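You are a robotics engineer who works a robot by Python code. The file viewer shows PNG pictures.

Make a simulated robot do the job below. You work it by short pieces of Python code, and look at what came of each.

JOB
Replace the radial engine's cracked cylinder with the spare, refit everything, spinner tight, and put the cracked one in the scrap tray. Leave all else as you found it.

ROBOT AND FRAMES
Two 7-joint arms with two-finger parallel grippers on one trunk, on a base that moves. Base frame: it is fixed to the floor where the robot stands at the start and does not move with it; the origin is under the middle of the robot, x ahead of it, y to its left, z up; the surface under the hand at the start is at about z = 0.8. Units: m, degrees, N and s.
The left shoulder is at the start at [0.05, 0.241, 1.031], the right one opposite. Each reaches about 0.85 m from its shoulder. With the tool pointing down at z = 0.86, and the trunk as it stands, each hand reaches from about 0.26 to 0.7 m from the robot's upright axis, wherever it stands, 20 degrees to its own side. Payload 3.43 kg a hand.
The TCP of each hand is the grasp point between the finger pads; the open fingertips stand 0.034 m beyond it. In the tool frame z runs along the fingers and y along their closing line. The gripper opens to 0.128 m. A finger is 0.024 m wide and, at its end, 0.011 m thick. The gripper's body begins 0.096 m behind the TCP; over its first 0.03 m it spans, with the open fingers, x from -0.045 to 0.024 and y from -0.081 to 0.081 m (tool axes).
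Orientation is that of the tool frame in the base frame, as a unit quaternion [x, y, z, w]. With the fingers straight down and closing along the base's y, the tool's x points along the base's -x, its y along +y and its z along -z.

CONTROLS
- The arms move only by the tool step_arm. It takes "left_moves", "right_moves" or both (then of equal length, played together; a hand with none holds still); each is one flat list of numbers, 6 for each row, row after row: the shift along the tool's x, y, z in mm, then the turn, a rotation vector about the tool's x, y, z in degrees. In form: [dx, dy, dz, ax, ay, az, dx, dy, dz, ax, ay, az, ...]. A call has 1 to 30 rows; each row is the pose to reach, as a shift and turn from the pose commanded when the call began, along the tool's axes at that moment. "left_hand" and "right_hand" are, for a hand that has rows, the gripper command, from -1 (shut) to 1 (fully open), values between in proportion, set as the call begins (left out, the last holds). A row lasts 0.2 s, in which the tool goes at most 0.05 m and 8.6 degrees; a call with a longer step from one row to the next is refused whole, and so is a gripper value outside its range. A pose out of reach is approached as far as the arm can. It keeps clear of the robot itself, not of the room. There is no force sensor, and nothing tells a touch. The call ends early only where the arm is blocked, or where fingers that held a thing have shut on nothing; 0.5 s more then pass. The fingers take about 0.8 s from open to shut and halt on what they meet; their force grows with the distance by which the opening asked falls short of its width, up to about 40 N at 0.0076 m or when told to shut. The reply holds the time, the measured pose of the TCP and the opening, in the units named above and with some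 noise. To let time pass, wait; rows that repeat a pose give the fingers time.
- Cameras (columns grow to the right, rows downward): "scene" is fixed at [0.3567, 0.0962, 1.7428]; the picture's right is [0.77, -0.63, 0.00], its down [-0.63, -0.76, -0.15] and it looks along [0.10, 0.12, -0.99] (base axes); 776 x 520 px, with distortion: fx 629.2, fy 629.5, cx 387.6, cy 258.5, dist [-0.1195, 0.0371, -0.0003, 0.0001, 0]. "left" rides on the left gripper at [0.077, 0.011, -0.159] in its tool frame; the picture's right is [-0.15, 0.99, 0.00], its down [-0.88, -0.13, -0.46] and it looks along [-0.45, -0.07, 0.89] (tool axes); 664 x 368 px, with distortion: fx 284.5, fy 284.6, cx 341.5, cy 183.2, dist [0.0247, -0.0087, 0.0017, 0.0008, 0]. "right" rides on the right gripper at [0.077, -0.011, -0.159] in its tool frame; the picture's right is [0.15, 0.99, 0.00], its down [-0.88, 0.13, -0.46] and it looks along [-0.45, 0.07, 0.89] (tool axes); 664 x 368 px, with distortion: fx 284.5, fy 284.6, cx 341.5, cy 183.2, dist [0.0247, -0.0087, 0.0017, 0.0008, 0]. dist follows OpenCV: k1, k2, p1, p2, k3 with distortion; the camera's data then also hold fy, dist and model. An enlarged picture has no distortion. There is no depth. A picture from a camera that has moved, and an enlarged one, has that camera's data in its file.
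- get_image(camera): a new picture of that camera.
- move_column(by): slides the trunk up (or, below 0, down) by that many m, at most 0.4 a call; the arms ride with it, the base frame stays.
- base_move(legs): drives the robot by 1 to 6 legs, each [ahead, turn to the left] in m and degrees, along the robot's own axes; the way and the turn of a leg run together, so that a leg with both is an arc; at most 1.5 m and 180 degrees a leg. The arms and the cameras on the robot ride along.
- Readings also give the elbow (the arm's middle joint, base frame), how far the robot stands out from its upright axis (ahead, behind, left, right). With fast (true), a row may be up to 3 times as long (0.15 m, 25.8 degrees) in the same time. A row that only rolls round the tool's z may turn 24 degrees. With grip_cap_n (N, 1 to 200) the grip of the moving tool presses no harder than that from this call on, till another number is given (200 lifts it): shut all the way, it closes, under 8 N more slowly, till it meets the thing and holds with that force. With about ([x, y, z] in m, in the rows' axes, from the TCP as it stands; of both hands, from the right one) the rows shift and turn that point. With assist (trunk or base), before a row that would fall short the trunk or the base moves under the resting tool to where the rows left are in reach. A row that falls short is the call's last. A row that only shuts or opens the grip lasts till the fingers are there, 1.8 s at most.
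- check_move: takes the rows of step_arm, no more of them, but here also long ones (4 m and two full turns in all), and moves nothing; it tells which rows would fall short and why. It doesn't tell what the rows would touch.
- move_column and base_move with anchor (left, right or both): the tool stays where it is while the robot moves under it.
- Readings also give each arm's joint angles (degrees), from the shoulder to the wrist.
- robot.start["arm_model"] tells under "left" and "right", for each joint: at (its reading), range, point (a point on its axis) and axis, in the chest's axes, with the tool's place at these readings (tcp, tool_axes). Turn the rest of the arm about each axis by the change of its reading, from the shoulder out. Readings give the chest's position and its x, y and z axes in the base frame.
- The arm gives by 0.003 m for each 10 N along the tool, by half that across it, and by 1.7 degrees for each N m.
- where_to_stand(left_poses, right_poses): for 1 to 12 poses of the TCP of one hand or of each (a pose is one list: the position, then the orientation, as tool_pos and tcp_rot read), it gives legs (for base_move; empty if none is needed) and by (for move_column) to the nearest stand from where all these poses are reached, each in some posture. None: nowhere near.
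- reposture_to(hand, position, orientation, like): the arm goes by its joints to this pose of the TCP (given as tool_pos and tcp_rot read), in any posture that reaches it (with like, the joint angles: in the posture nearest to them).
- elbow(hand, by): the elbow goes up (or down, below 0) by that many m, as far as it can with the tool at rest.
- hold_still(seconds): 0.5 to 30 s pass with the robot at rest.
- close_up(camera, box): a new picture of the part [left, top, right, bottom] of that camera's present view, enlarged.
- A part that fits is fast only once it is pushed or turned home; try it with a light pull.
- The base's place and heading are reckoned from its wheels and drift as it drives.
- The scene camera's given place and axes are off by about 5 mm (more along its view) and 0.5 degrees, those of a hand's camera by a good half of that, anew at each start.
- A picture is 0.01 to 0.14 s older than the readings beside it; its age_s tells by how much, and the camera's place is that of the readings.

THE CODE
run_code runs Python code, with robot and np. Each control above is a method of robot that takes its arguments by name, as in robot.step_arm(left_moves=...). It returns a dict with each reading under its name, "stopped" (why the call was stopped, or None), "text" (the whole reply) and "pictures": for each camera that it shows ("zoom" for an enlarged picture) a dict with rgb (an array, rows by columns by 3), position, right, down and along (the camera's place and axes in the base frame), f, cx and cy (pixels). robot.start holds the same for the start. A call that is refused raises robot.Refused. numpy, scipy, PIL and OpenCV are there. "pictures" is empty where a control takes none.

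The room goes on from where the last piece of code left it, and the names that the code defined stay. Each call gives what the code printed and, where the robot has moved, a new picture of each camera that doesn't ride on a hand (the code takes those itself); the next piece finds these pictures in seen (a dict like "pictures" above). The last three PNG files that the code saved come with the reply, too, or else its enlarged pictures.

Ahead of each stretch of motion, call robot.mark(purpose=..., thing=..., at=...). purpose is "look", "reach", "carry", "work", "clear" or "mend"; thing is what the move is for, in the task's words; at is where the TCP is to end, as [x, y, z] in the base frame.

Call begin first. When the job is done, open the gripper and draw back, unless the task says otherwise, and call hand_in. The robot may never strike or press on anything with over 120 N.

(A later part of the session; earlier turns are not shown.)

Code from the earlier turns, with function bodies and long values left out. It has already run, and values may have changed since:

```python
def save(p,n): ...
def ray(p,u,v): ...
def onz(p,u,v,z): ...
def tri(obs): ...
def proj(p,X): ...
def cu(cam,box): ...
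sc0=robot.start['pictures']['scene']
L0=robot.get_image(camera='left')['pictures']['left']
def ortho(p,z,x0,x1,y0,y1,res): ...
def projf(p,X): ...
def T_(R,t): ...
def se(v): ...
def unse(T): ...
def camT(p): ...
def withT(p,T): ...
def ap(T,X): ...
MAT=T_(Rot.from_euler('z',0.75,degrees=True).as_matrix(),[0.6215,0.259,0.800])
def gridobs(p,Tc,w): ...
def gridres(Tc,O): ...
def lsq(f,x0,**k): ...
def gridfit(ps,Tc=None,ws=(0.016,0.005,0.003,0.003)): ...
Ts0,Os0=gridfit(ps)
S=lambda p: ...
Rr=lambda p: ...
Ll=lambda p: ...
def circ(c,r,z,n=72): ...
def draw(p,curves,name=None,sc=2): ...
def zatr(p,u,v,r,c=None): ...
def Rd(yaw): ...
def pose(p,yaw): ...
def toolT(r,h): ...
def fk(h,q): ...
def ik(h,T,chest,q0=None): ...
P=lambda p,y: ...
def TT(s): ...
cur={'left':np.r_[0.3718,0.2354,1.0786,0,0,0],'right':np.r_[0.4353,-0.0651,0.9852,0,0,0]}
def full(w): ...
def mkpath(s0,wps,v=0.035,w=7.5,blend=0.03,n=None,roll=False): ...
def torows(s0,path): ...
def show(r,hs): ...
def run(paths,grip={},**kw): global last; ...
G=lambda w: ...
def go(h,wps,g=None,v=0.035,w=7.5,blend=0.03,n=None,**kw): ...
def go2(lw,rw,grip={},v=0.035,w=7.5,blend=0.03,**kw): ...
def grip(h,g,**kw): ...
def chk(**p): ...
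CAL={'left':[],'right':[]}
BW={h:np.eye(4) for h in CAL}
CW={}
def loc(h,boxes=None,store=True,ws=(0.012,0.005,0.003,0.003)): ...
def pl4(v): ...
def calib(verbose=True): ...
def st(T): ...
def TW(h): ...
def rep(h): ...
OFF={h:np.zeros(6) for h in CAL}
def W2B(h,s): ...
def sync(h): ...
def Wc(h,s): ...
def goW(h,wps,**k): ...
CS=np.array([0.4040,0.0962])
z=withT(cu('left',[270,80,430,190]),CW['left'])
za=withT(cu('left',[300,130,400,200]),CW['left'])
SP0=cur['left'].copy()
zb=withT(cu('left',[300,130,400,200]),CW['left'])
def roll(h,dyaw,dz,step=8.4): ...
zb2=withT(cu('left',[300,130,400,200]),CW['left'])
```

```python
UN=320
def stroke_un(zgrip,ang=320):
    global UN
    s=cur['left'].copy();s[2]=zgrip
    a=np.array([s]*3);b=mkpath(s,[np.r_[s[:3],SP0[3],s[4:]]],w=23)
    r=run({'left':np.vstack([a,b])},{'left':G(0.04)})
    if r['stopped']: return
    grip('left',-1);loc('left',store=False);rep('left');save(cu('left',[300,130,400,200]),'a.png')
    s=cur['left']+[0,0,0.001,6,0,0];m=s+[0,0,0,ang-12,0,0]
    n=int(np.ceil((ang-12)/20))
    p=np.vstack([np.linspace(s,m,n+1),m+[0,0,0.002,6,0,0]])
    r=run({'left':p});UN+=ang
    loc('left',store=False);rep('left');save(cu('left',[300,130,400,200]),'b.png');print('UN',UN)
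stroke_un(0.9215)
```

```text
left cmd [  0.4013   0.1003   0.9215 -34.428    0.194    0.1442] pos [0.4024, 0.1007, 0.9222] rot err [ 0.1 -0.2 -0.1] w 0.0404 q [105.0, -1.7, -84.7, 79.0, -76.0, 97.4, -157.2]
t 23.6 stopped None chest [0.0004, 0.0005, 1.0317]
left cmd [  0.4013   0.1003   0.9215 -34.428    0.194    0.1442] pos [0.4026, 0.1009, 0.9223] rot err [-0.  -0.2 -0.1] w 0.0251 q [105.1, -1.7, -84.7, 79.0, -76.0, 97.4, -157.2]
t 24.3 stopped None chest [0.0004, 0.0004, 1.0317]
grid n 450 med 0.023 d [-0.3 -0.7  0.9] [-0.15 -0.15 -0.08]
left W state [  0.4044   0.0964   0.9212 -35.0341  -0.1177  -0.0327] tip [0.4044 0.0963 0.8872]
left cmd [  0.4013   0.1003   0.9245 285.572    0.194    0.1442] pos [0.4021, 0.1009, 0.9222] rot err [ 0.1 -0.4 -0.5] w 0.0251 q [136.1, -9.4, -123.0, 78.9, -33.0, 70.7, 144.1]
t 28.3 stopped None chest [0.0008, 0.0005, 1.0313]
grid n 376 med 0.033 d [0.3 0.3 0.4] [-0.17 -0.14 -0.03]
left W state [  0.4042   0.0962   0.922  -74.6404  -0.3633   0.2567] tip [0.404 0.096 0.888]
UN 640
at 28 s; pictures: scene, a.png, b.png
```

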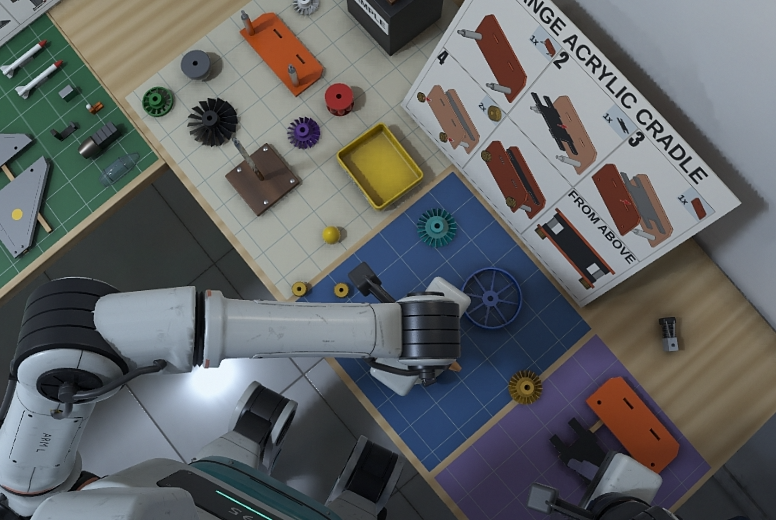

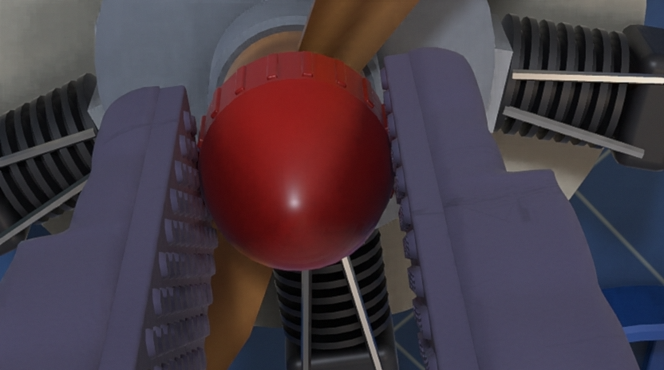

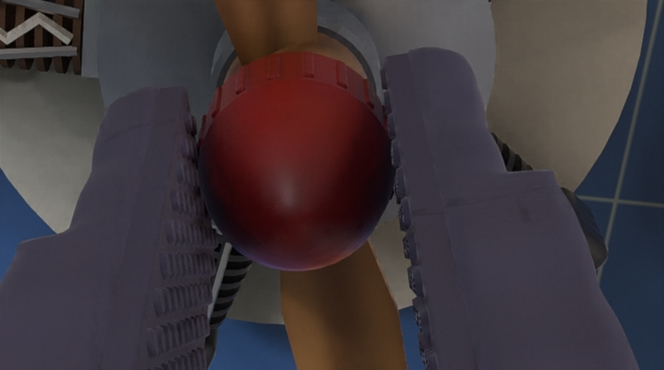

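```python
stroke_un(0.9220)
```

```text
left cmd [  0.4013   0.1003   0.922  -34.428    0.194    0.1442] pos [0.4007, 0.101, 0.9214] rot err [ 0.4 -0.3 -0.1] w 0.0407 q [105.4, -1.5, -84.9, 79.1, -75.4, 97.1, -157.3]
t 32.4 stopped None chest [-0.001, -0.0003, 1.0312]
left cmd [  0.4013   0.1003   0.922  -34.428    0.194    0.1442] pos [0.401, 0.1015, 0.9214] rot err [-0.2 -0.4 -0.2] w 0.0251 q [105.7, -1.6, -85.1, 79.4, -75.7, 97.1, -156.9]
t 33.2 stopped None chest [-0.001, -0.0002, 1.0312]
grid n 447 med 0.024 d [-0.3  1.1  0.1] [-0.06 -0.03  0.01]
left W state [  0.4037   0.0966   0.9217 -34.9193   0.0873  -0.3123] tip [0.4039 0.0967 0.8877]
left cmd [  0.4013   0.1003   0.925  285.572    0.194    0.1442] pos [0.4027, 0.1022, 0.9216] rot err [ 0.1 -0.4 -0.1] w 0.0247 q [136.1, -9.2, -122.8, 79.1, -33.3, 70.7, 144.0]
t 37.3 stopped None chest [-0.0008, -0.0003, 1.0315]
grid n 376 med 0.034 d [-1.4  1.8 -0.3] [-0.06  0.1   0.  ]
left W state [  0.4039   0.0967   0.9225 -74.9792  -0.2348   0.0445] tip [0.4039 0.0965 0.8885]
UN 960
at 37 s; pictures: scene, a.png, b.png
```

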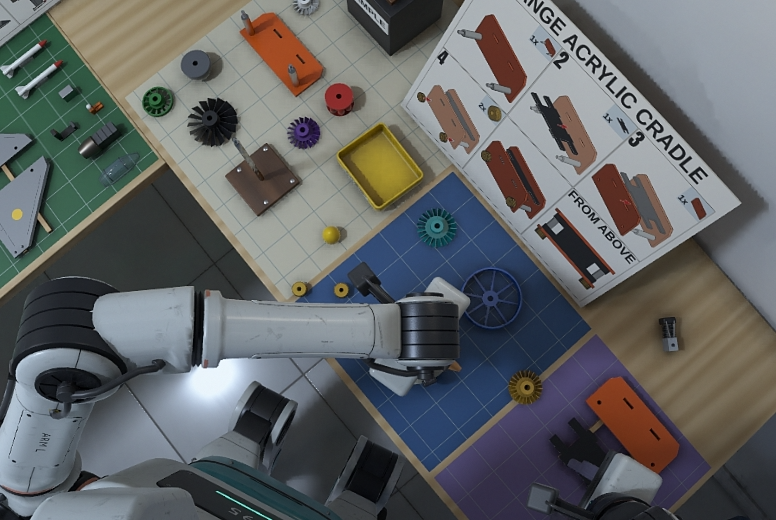

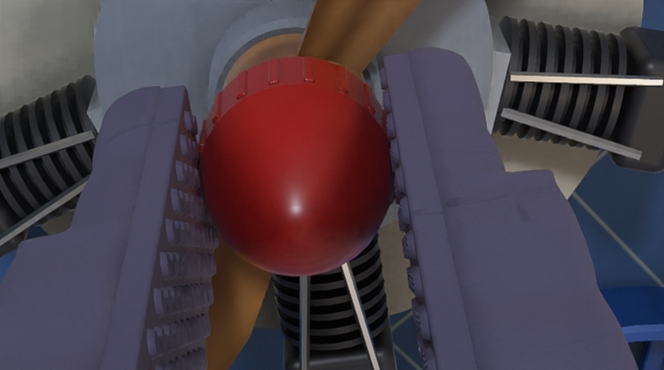

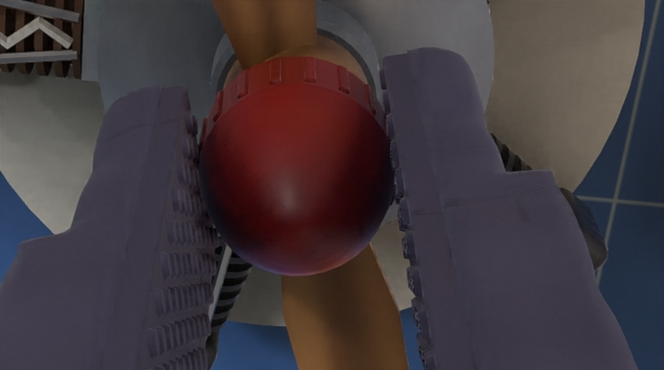

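```python
stroke_un(0.9228)
```

```text
left cmd [  0.4013   0.1003   0.9228 -34.428    0.194    0.1442] pos [0.4024, 0.1024, 0.9236] rot err [ 0.1 -0.2 -0.1] w 0.04 q [104.9, -1.6, -84.2, 79.0, -76.2, 97.9, -157.1]
t 41.6 stopped None chest [0.0009, -0.0005, 1.032]
left cmd [  0.4013   0.1003   0.9228 -34.428    0.194    0.1442] pos [0.4023, 0.1023, 0.9236] rot err [ 0.1 -0.2 -0.1] w 0.0246 q [104.9, -1.6, -84.2, 79.0, -76.2, 97.9, -157.1]
t 42.3 stopped None chest [0.0009, -0.0005, 1.032]
grid n 453 med 0.025 d [-1.5  0.3  0.4] [-0.09 -0.06 -0.07]
left W state [  0.4038   0.0968   0.9233 -35.004   -0.1234  -0.0022] tip [0.4038 0.0968 0.8893]
left cmd [  0.4013   0.1003   0.9258 285.572    0.194    0.1442] pos [0.4021, 0.101, 0.923] rot err [-0.1 -0.2 -0.1] w 0.0245 q [135.4, -8.7, -121.7, 78.9, -34.7, 71.5, 144.8]
t 46.3 stopped None chest [0.0004, 0.0003, 1.0314]
grid n 377 med 0.034 d [-0.3  0.3 -1. ] [-0.21 -0.01 -0.14]
left W state [  0.4039   0.0968   0.9241 -74.9002  -0.2148   0.0539] tip [0.4038 0.0967 0.8901]
UN 1280
at 46 s; pictures: scene, a.png, b.png
```

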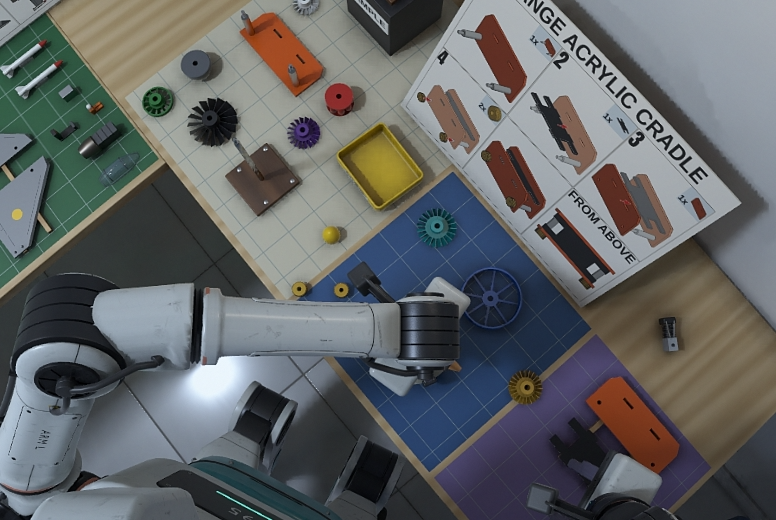

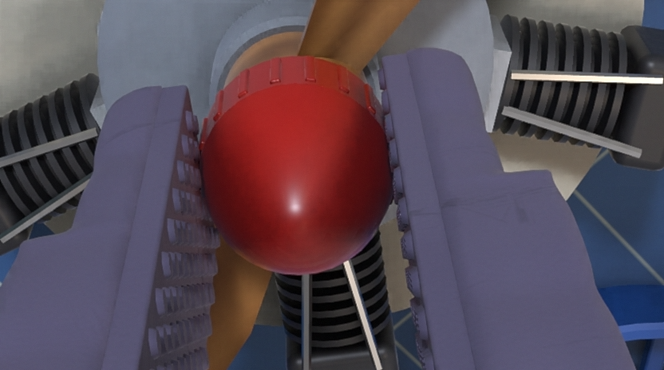

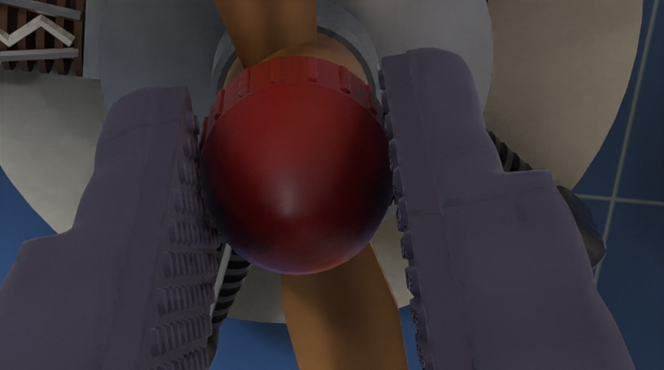

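```python
stroke_un(0.9236)
```

```text
left cmd [  0.4013   0.1003   0.9236 -34.428    0.194    0.1442] pos [0.402, 0.1017, 0.9238] rot err [ 0.3 -0.3  0. ] w 0.0396 q [104.4, -1.8, -83.3, 78.7, -76.7, 98.7, -157.2]
t 50.5 stopped None chest [0.0003, 0.0003, 1.0316]
left cmd [  0.4013   0.1003   0.9236 -34.428    0.194    0.1442] pos [0.4023, 0.1019, 0.9238] rot err [-0.1 -0.3  0. ] w 0.0243 q [104.6, -1.8, -83.5, 78.9, -76.9, 98.6, -157.1]
t 51.2 stopped None chest [0.0003, 0.0002, 1.0316]
grid n 454 med 0.023 d [-1.5  0.8  0.4] [ 0.    0.01 -0.03]
left W state [  0.404    0.0965   0.9236 -35.1199   0.0724  -0.1412] tip [0.4041 0.0965 0.8896]
left cmd [  0.4013   0.1003   0.9266 285.572    0.194    0.1442] pos [0.4018, 0.1004, 0.9252] rot err [ 0.1 -0.  -0.3] w 0.0243 q [134.6, -8.4, -120.7, 78.3, -35.9, 72.6, 145.6]
t 55.3 stopped None chest [0.0003, 0.0002, 1.0316]
grid n 378 med 0.035 d [ 0.3 -0.2 -0.6] [-0.2   0.04 -0.16]
left W state [  0.4044   0.0966   0.9257 -74.6966  -0.0627   0.1918] tip [0.4042 0.0966 0.8917]
UN 1600
at 55 s; pictures: scene, a.png, b.png
```

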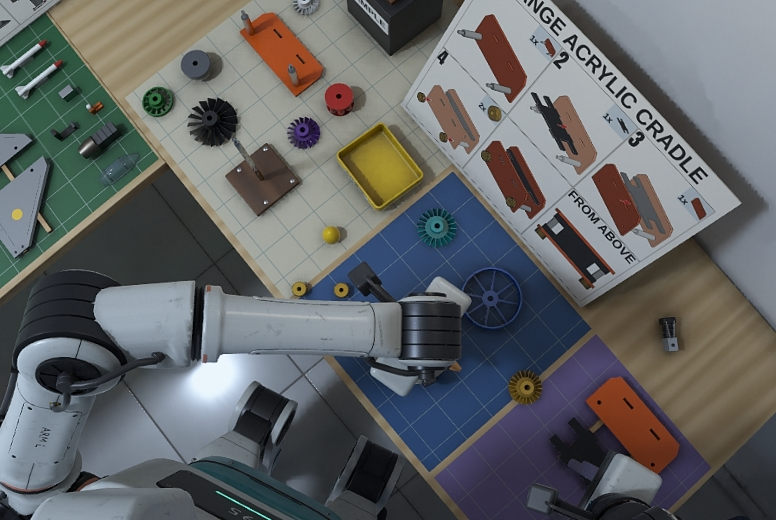

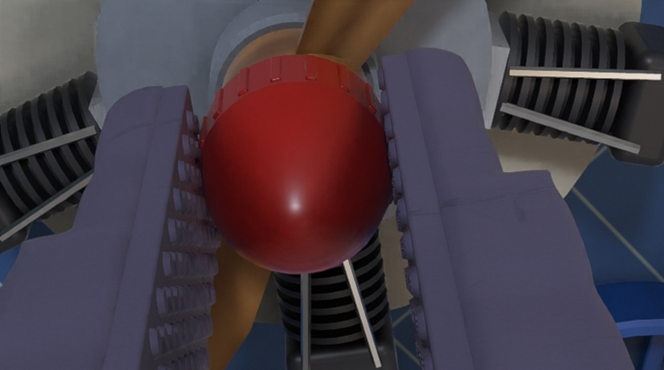

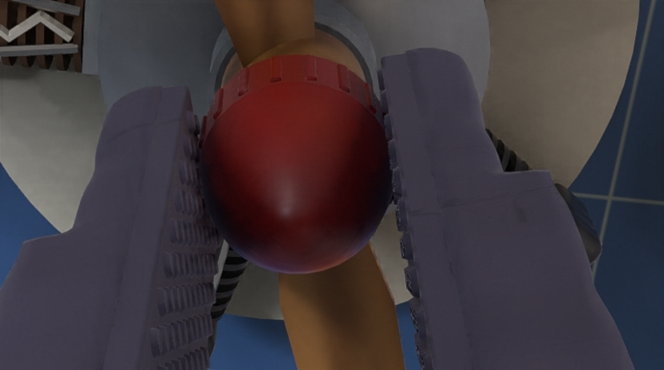

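```python
SPFREE=dict(cmd=cur['left'].copy(),W=st(TW('left')))
zsp_ref=cu('left',[300,130,400,200])
robot.mark(purpose='carry',thing='spinner',at=[0.26,0.42,1.04])
go('left',[cur['left']+[0,0,0.006,-8,0,0]],v=0.004)
loc('left',store=False);rep('left')
if TW('left')[2,3]>0.9295:
    go('left',[cur['left']+[0,0,0.035,0,0,0]],v=0.015)
    loc('left');rep('left')
save(cu('left',[300,130,400,200]),'a.png');zsh=withT(cu('left',[270,90,420,190]),CW['left']);save(zsh,'b.png')
```

```text
left cmd [  0.4013   0.1003   0.9326 277.572    0.194    0.1442] pos [0.4021, 0.1006, 0.9327] rot err [-0.1 -0.2  0. ] w 0.0243 q [134.1, -7.5, -118.7, 78.3, -37.6, 74.1, 138.4]
t 56.4 stopped None chest [0.0003, 0.0003, 1.0316]
grid n 383 med 0.029 d [-0.9  0.4  0.1] [-0.02 -0.08 -0.13]
left W state [  0.403    0.0965   0.9326 -83.0874  -0.0159   0.1296] tip [0.4029 0.0964 0.8986]
left cmd [  0.4013   0.1003   0.9676 277.572    0.194    0.1442] pos [0.4014, 0.1011, 0.9675] rot err [-0.1 -0.2  0. ] w 0.0243 q [136.1, -7.3, -116.9, 74.5, -36.1, 79.1, 137.1]
t 57.7 stopped None chest [0.0003, 0.0003, 1.0316]
grid n 417 med 0.031 d [0.2 0.7 0.9] [-0.06 -0.02 -0.21]
left W state [  0.4036   0.0962   0.9669 -82.9901  -0.0538   0.1116] tip [0.4036 0.0961 0.9329]
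at 58 s; pictures: scene, a.png, b.png
```

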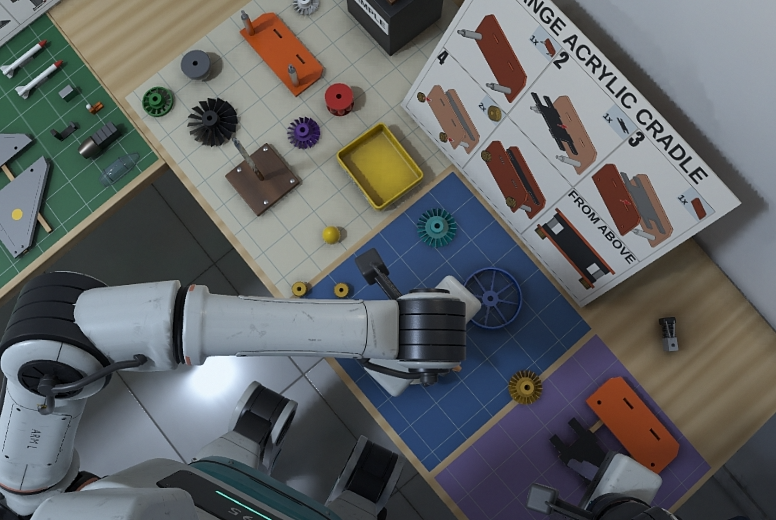

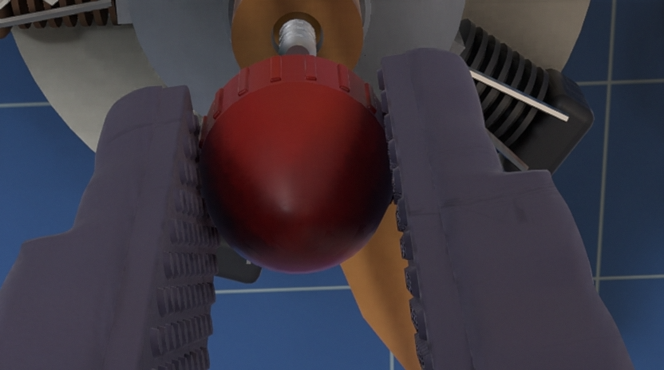

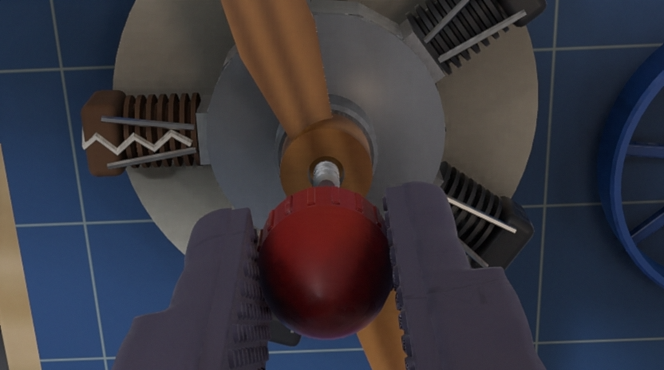

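```python
calib()
robot.mark(purpose='reach',thing='propeller',at=[0.402,0.100,0.907])
OFF['right']=np.zeros(6)
go2([[0.25,0.34,1.0,230]],[Wc('right',[*CS,0.958,-71.2])])
loc('left');loc('right');calib();rep('left');rep('right')
zp1=withT(cu('right',[240,10,450,240]),CW['right']);save(zp1,'a.png')
zp2=withT(cu('right',[300,100,400,170]),CW['right']);save(zp2,'b.png')
def look(cam,X,half,name=None):
    base=dict(sc0 if cam=='scene' else L0);T=MAT@Ts0 if cam=='scene' else CW[cam]
    u,v=projf(withT(base,T),np.array(X,float))[0];H,W=base['rgb'].shape[:2];hh=half*H/W
    u=np.clip(u,half,W-half);v=np.clip(v,hh,H-hh)
    z=withT(cu(cam,[u-half,v-hh,u+half,v+hh]),T)
    if name: save(z,name)
    return z
zp3=look('left',[*CS,.88],70,'c.png')
```

```text
left [ 0.12  0.14 -0.29 -0.05 -0.02 -0.15] None
left [ 0.36  0.36 -0.53  0.01  0.1  -0.02] [ 0.06  0.56 -0.63]
left [-0.19  0.04  0.57 -0.01 -0.05  0.03] [ 0.21  1.14 -1.83]
left [-0.94 -0.5   0.75  0.05 -0.03 -0.01] [ 0.69  0.13 -1.73]
left [ 0.32 -0.63 -0.41  0.08 -0.02 -0.14] [ 0.42  0.17 -0.51]
right [-0.12 -0.14 -0.02 -0.09  0.    0.06] None
right [ 0.1   0.75  0.14 -0.01  0.03 -0.01] [-0.    0.75 -0.06]
he [ 3.  -3.3  2.3  0.9  0.5  0.6  1.6 -0.8 -1.3 -2.8  2.2 -3.9] bw [-1.65  0.26  6.11 -1.88  4.17 -0.13 12.36] 0.011468645929498958 0.001034124582710012
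left cmd [  0.25   0.34   1.   230.     0.     0.  ] pos [0.2499, 0.3409, 0.9998] rot err [-0.3 -0.2 -0.2] w 0.0243 q [144.3, 44.6, -117.3, 110.1, -51.0, 91.2, 81.7]
right cmd [  0.4021   0.1004   0.9579 -70.4918   0.       0.    ] pos [0.4009, 0.1007, 0.9581] rot err [-0.3  0.  -0.2] w 0.05 q [115.0, 26.3, -90.5, 99.8, -66.2, 96.4, -9.8]
t 60.2 stopped None chest [0.0002, 0.0, 1.0314]
grid n 411 med 0.015 d [-0.1 -0.2 -0.2] [-0.16  0.11  0.02]
grid n 456 med 0.025 d [ 0.3 -0.6 -0.6] [-0.08 -0.01 -0.08]
left [ 0.11  0.15 -0.36 -0.04 -0.   -0.16] None
left [ 0.45  0.38 -0.6   0.02  0.12 -0.01] [ 0.15  0.58 -0.7 ]
left [-0.2  -0.03  0.51  0.   -0.03  0.04] [ 0.2   1.07 -1.89]
left [-0.95 -0.56  0.69  0.06 -0.01 -0.  ] [ 0.68  0.06 -1.8 ]
left [ 0.29 -0.71 -0.47  0.09 -0.   -0.13] [ 0.39  0.09 -0.57]
left [ 0.07 -0.29  0.2  -0.07 -0.15 -0.02] [-0.03  0.61 -0.  ]
right [-0.11 -0.15 -0.15 -0.1   0.03  0.07] None
right [ 0.08  0.69  0.01 -0.02  0.06  0.02] [-0.02  0.69 -0.19]
right [-0.08  0.49  0.21  0.02 -0.05 -0.04] [-1.3   0.82  0.44]
he [ 3.  -3.3  2.2  0.8  0.2  0.7  1.7 -0.8 -1.4 -2.6  1.7 -3.9] bw [-1.7   0.26  6.02 -1.91  4.12 -0.12 11.99] 0.011479878964082221 0.0010606464325078591
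left W state [   0.2548    0.3383    1.0001 -130.5101   -0.5195    0.0091] tip [0.2548 0.338  0.9661]
right W state [  0.4028   0.0971   0.9584 -70.9478   0.0651  -0.2262] tip [0.4029 0.0971 0.9244]
at 60 s; pictures: scene, a.png, b.png, c.png
```

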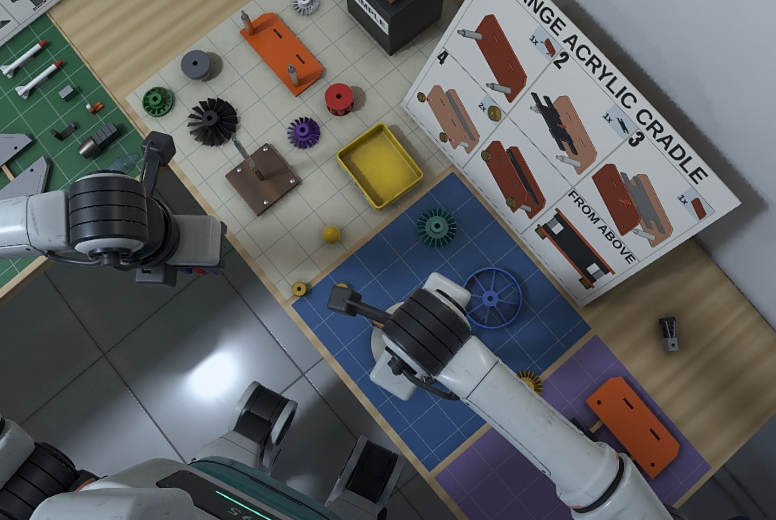

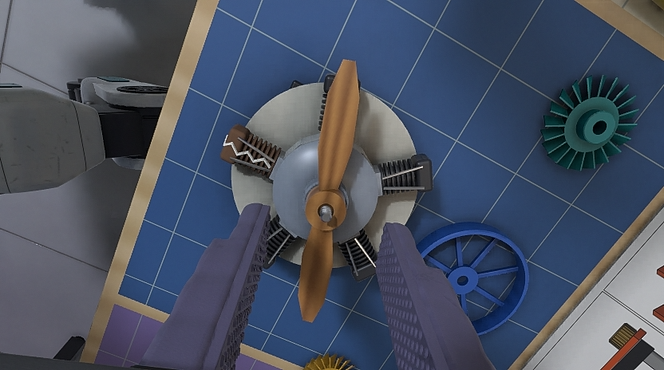

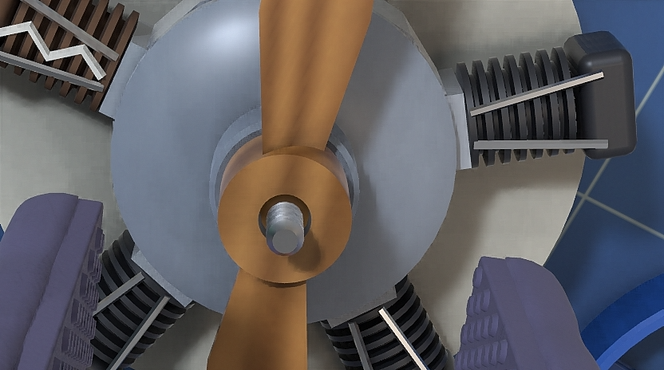

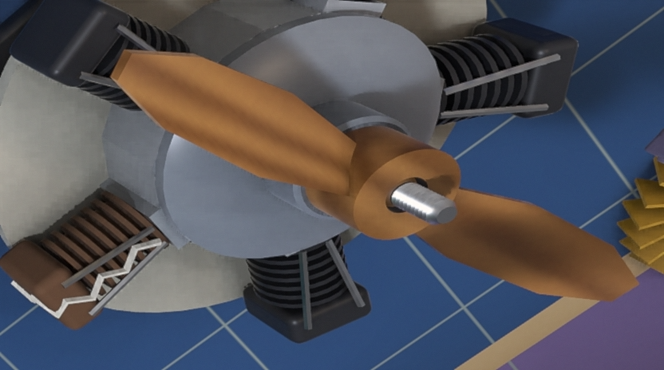

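```python
print('shaft tip',tri([(zp2,285.5,241),(zp3,448,215)]))
print('hub top',tri([(zp2,285,217.5),(zp3,407,194)]))
print('hub r',np.linalg.norm(onz(zp2,218,217,.884)-onz(zp2,352,217,.884))/2,'shaft r',np.linalg.norm(onz(zp2,267,228,.89)-onz(zp2,303.5,228,.89))/2,'chamfer r',np.linalg.norm(onz(zp2,258.5,217,.884)-onz(zp2,311.5,217,.884))/2)
a=onz(zp1,349,60,.878);b=onz(zp1,307,321,.878);print(a,b,np.degrees(np.arctan2(*(a-b)[[1,0]])))
cv=[circ(CS,.012,.884),circ(CS,.012,.872),circ(CS,.014,.870),circ(CS,.014,.862),circ(CS,.0316,.8546)]
draw(zp3,cv,'a.png');draw(zp2,cv,'b.png');
```

```text
shaft tip (array([0.4038, 0.0969, 0.8952]), [0.1, 0.1])
hub top (array([0.4037, 0.0972, 0.8847]), [0.0, 0.0])
hub r 0.010959585844474819 shaft r 0.0029195528062229094 chamfer r 0.004334761166976404
[0.3799 0.1667 0.878 ] [0.4276 0.0265 0.878 ] 108.78066039857758
at 60 s; pictures: a.png, b.png
```

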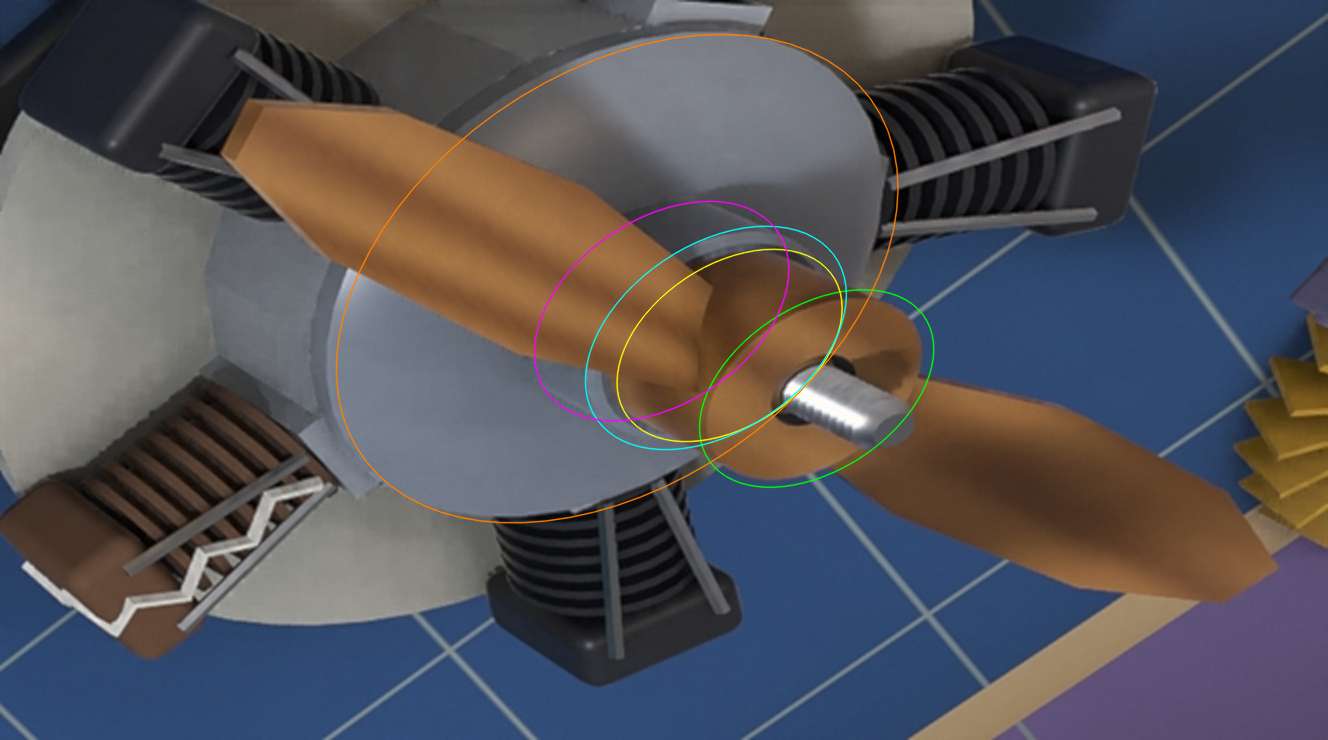

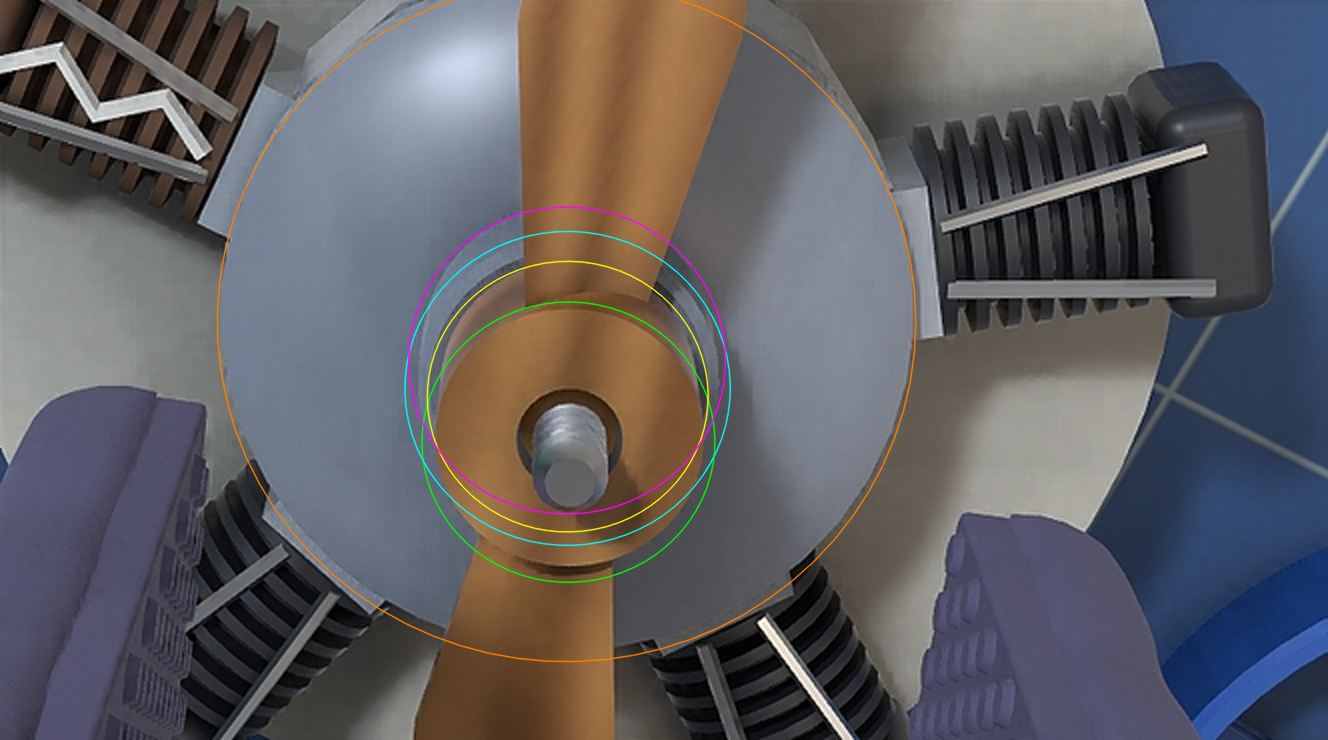

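```python
CS=np.array([0.4039,0.0965])
sync('right');OFF['right']*=0.7
goW('right',[[*CS,0.9075,-71.2]],g=G(0.04),v=0.02)
loc('right');rep('right');sync('right')
goW('right',[[*CS,0.9068,-71.2]],g=-1,n=4)
loc('right',store=False);rep('right')
PROP=dict(W=st(TW('right')),cmd=cur['right'].copy())
zpg=withT(cu('right',[300,130,400,200]),CW['right']);save(zpg,'a.png');look('left',[*CS,.88],70,'b.png');
```

```text
off right [ 1.3  -0.82 -0.44] [-0.23 -0.07  0.23]
right cmd [  0.4029   0.1      0.9071 -70.6748  -0.0475   0.1578] pos [0.4022, 0.0995, 0.9072] rot err [-0.4  0.  -0.5] w 0.0405 q [110.3, 27.5, -93.3, 104.2, -71.2, 91.5, -8.3]
t 61.6 stopped None chest [0.0002, 0.0, 1.0314]
grid n 414 med 0.025 d [ 0.  -0.5 -0.7] [-0.01 -0.03  0.04]
right W state [  0.4037   0.096    0.9078 -70.9406   0.1068  -0.225 ] tip [0.4039 0.096  0.8738]
off right [ 1.08 -0.04 -0.58] [-0.42 -0.16  0.38]
right cmd [  0.4031   0.1006   0.9061 -70.9341  -0.157    0.3815] pos [0.4021, 0.1005, 0.9071] rot err [-0.1 -0.2 -0.2] w 0.0206 q [110.1, 27.1, -93.4, 103.5, -71.0, 91.7, -8.1]
t 62.5 stopped None chest [0.0, -0.0001, 1.0314]
grid n 427 med 0.026 d [-0.1 -0.2  0.4] [-0.03  0.11  0.05]
right W state [  0.4043   0.0964   0.9068 -71.4648  -0.246    0.0795] tip [0.4042 0.0962 0.8728]
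at 62 s; pictures: scene, a.png, b.png
```

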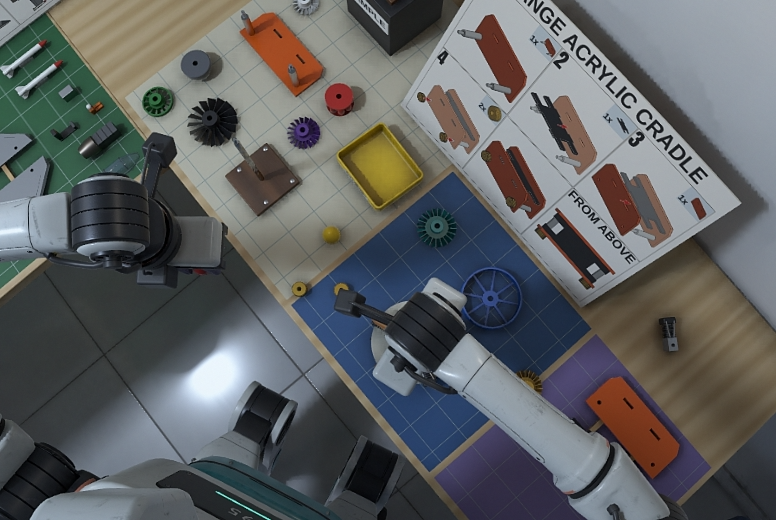

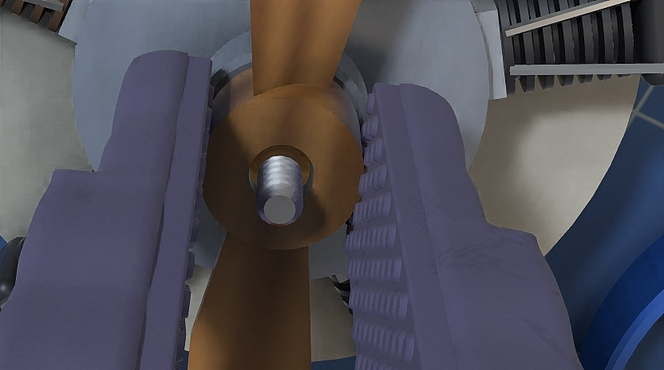

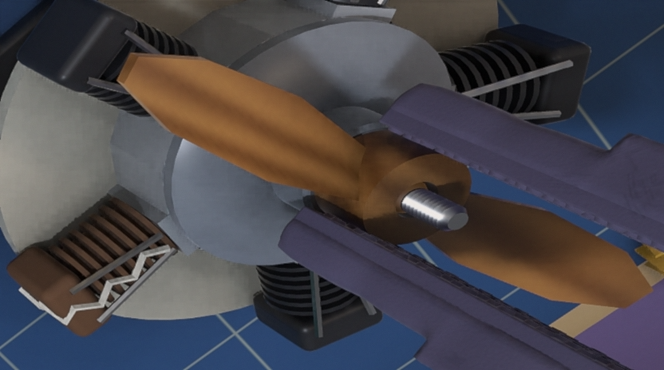

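```python
s=cur['right'].copy()
PP=np.r_[0.405,-0.155,0.8368,s[3],0,0.2]
wps=[s+[0,0,0.05,0,0,0],np.r_[0.405,-0.07,0.955,PP[3:]],PP+[0,0,0.05,0,0,0],PP+[0,0,0.012,0,0,0]]
p=np.vstack([mkpath(s,[s+[0,0,0.03,0,0,0]],v=0.012)[:-1],mkpath(s+[0,0,0.027,0,0,0],wps,blend=[0.015,0.04,0.025]),mkpath(wps[-1],[PP],v=0.006)])
c=robot.check_move(right_moves=torows(s,p))['text'];print(c,len(p))
if c.startswith('every'):
    robot.mark(purpose='carry',thing='propeller',at=PP[:3].tolist())
    run({'right':p})
    save(cu('right',[300,130,400,200]),'a.png');save(robot.get_image(camera='right')['pictures']['right'],'b.png');look('left',[0.404,-0.159,.81],60,'c.png')
```

```text
every row is in reach 20
right cmd [  0.405   -0.155    0.8368 -70.9341   0.       0.2   ] pos [0.406, -0.1536, 0.8361] rot err [-0.2  0.1 -0.3] w 0.0206 q [104.6, 81.6, -95.5, 136.1, -82.0, 94.5, -29.5]
t 66.7 stopped None chest [0.0001, 0.0001, 1.0311]
at 67 s; pictures: scene, a.png, b.png, c.png
```

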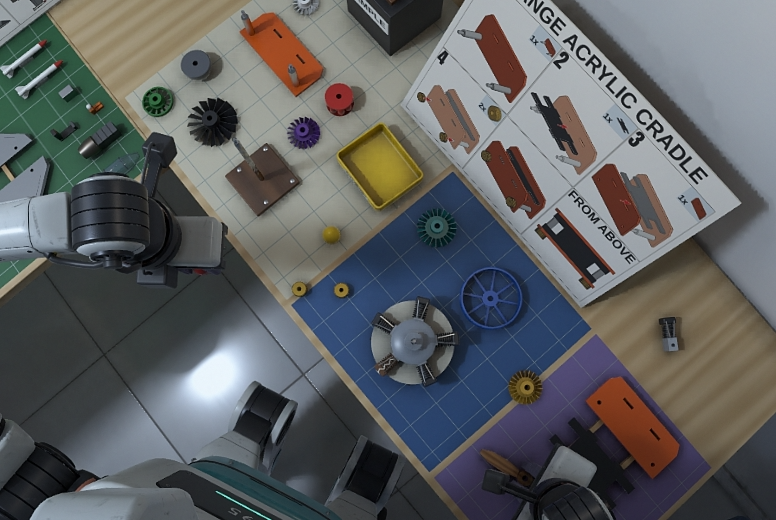

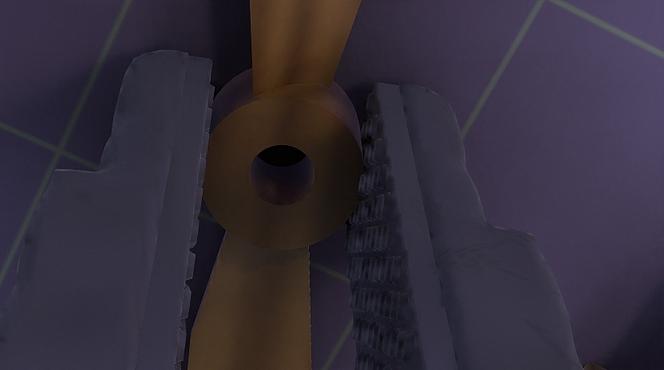

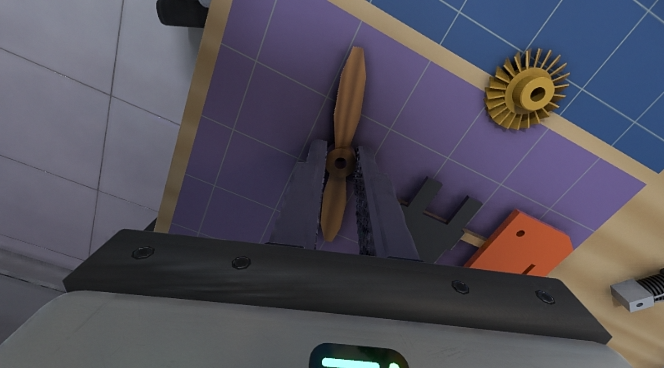

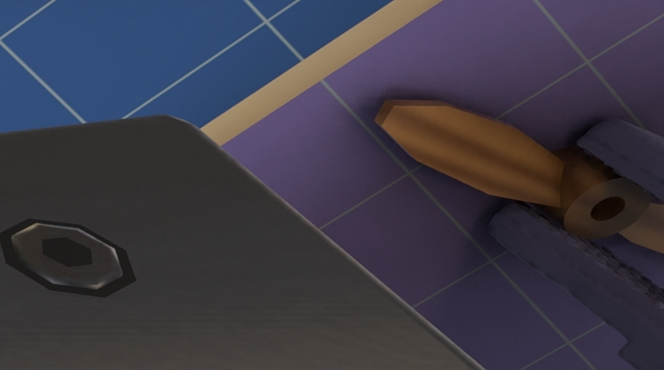

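```python
loc('right',store=False);rep('right');PROP['Wdown']=st(TW('right'))
robot.mark(purpose='clear',thing='propeller',at=(PP[:3]+[0,0,0.04]).tolist())
grip('right',G(0.042))
save(cu('right',[300,130,400,200]),'a.png')
zc1=look('scene',[*CS,.86],62,'b.png');zc2=look('left',[*CS,.865],55)
draw(zc2,[circ(CS,.013,.870),circ(CS,.013,.862),circ(CS,.0316,.854),circ(CS,.0316,.851)],'c.png');
```

```text
grid n 71 med 0.007 d [-0.4  0.6 -0.5] [-0.04 -0.05  0.08]
right W state [  0.4046  -0.1584   0.8369 -71.4064   0.1215   0.0168] tip [ 0.4046 -0.1583  0.8029]
right cmd [  0.405   -0.155    0.8368 -70.9341   0.       0.2   ] pos [0.4051, -0.1543, 0.8348] rot err [-0.2  0.1 -0.3] w 0.0418 q [104.5, 81.6, -95.6, 136.2, -82.2, 94.4, -29.5]
t 67.7 stopped None chest [0.0002, 0.0, 1.031]
at 68 s; pictures: scene, a.png, b.png, c.png
```

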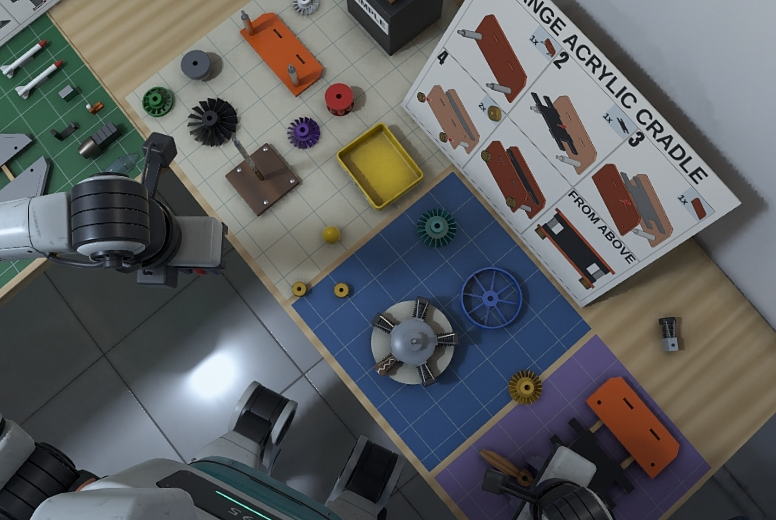

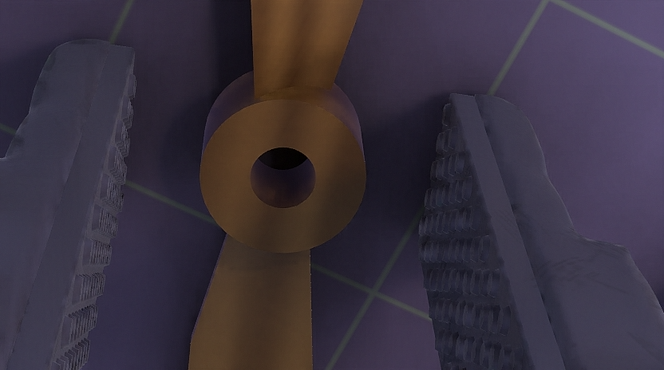

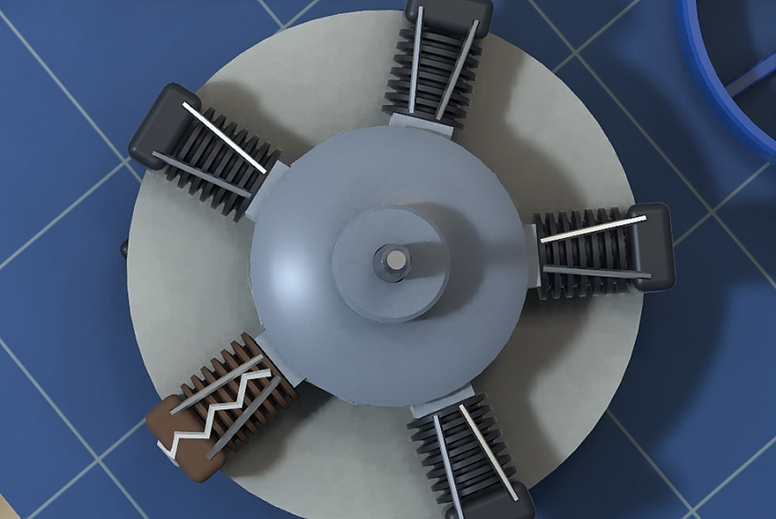

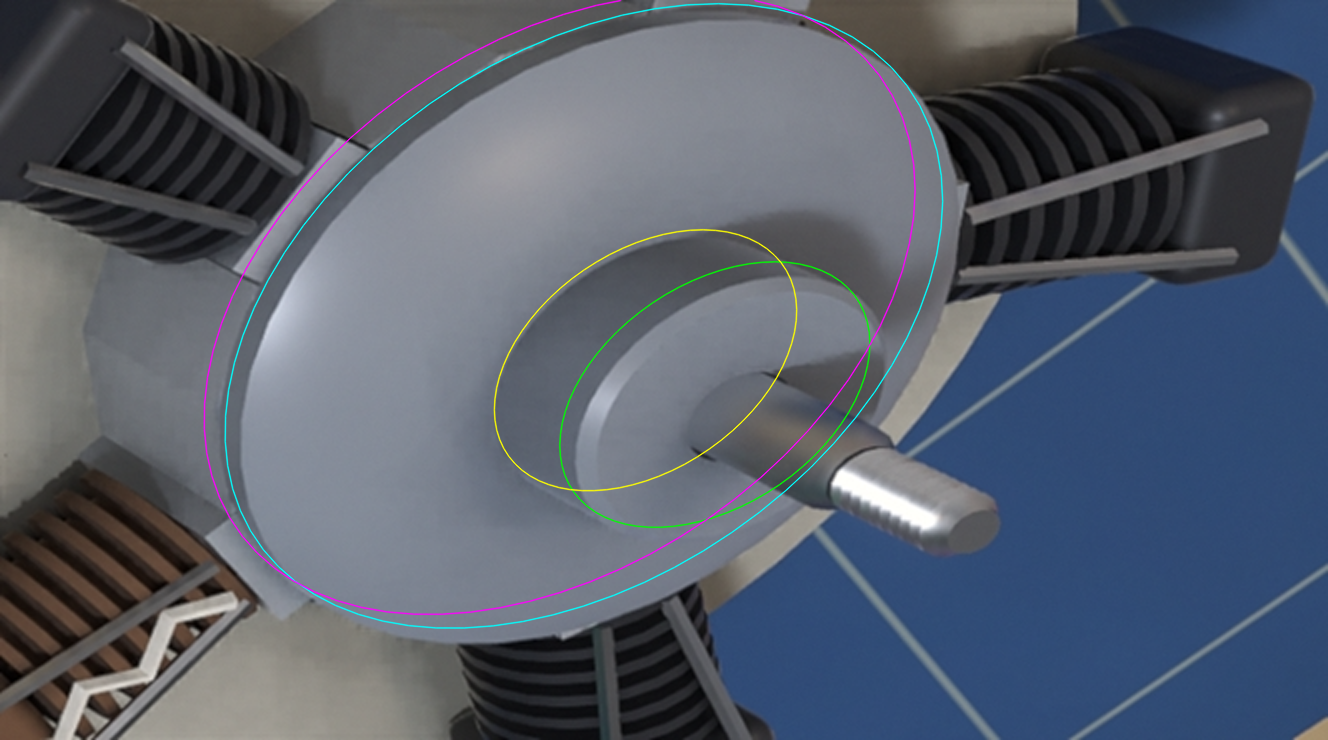

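```python
OFF['right']=np.r_[0.0007,0,-0.0005,-0.3,-0.05,0.25]
t=Wc('right',[*CS,0.9005,-40])
robot.mark(purpose='reach',thing='engine front cover',at=t[:3].tolist())
s=cur['right'].copy()
go('right',[s+[0,0,0.05,0,0,0],np.r_[0.405,-0.03,0.955,-60,0,0.2],t+[0,0,0.055,0,0,0],t],g=G(0.045),blend=[0.03,0.04,0.025])
loc('right');rep('right');sync('right')
z=withT(cu('right',[290,120,410,200]),CW['right']);draw(z,[circ(CS,.013,.8715),circ(CS,.013,.863)],'a.png');look('left',[*CS,.87],70,'b.png');
```

```text
right cmd [  0.4027   0.1006   0.8999 -39.6133  -0.05     0.25  ] pos [0.4032, 0.101, 0.8991] rot err [ 0.3 -0.2 -0.1] w 0.0449 q [107.9, 27.3, -91.8, 103.9, -72.7, 92.6, -38.6]
t 70.6 stopped None chest [-0.0016, -0.0005, 1.0307]
grid n 421 med 0.021 d [-1.3 -0.3 -1.2] [0.04 0.08 0.08]
right W state [  0.4038   0.0965   0.9001 -40.241   -0.2758   0.2484] tip [0.4036 0.0964 0.8661]
off right [ 0.85 -0.03 -0.12] [-0.06  0.23  0.  ]
at 71 s; pictures: scene, a.png, b.png
```

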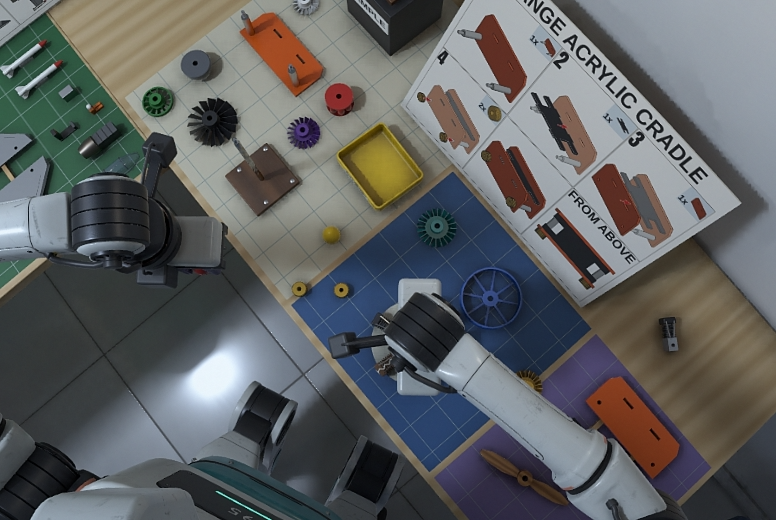

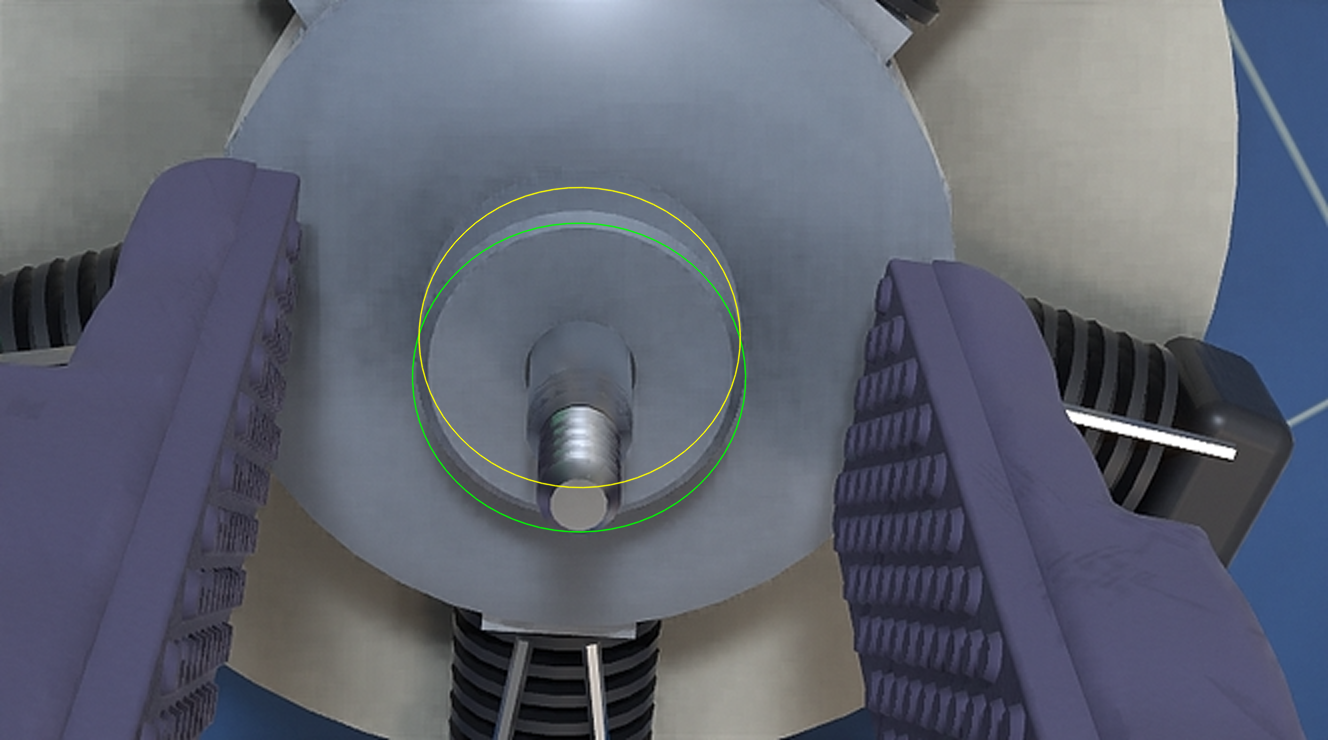

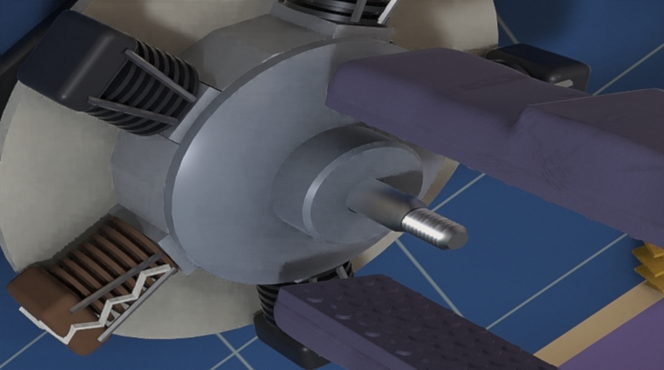

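```python
goW('right',[[*CS,0.8977,-40.1]],g=-1,n=4)
loc('right',store=False);rep('right')
COV=dict(W=st(TW('right')),cmd=cur['right'].copy())
zcg=withT(cu('right',[290,120,410,200]),CW['right']);save(zcg,'a.png')
robot.mark(purpose='carry',thing='engine front cover',at=[0.40,-0.021,0.847])
go('right',[cur['right']+[0,0,0.066,0,0,0]],v=0.012)
loc('right');rep('right')
save(cu('right',[290,120,410,200]),'b.png');look('left',[*CS,.885],95,'c.png');
```

```text
right cmd [  0.4028   0.1006   0.8975 -39.4723   0.2288   0.0049] pos [0.4036, 0.1015, 0.8987] rot err [-0.1 -0.2 -0.1] w 0.0247 q [107.9, 27.5, -91.7, 104.3, -73.1, 92.3, -38.4]
t 71.7 stopped None chest [-0.0018, -0.0007, 1.0307]
grid n 440 med 0.02 d [-0.8 -0.3 -1.3] [ 0.06 -0.1   0.12]
right W state [  0.4041   0.097    0.8998 -40.2529   0.1774  -0.1138] tip [0.4042 0.0971 0.8658]
right cmd [  0.4028   0.1006   0.9635 -39.4723   0.2288   0.0049] pos [0.4019, 0.1029, 0.9647] rot err [ 0.  -0.2 -0.1] w 0.0247 q [113.0, 26.0, -87.2, 98.6, -67.4, 99.2, -40.4]
t 73.8 stopped None chest [-0.0015, -0.0005, 1.0307]
grid n 503 med 0.021 d [-0.1  1.3  1.4] [ 0.08 -0.03  0.11]
right W state [  0.405    0.0978   0.964  -40.2035   0.1277  -0.085 ] tip [0.4051 0.0979 0.93  ]
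at 74 s; pictures: scene, a.png, b.png, c.png
```

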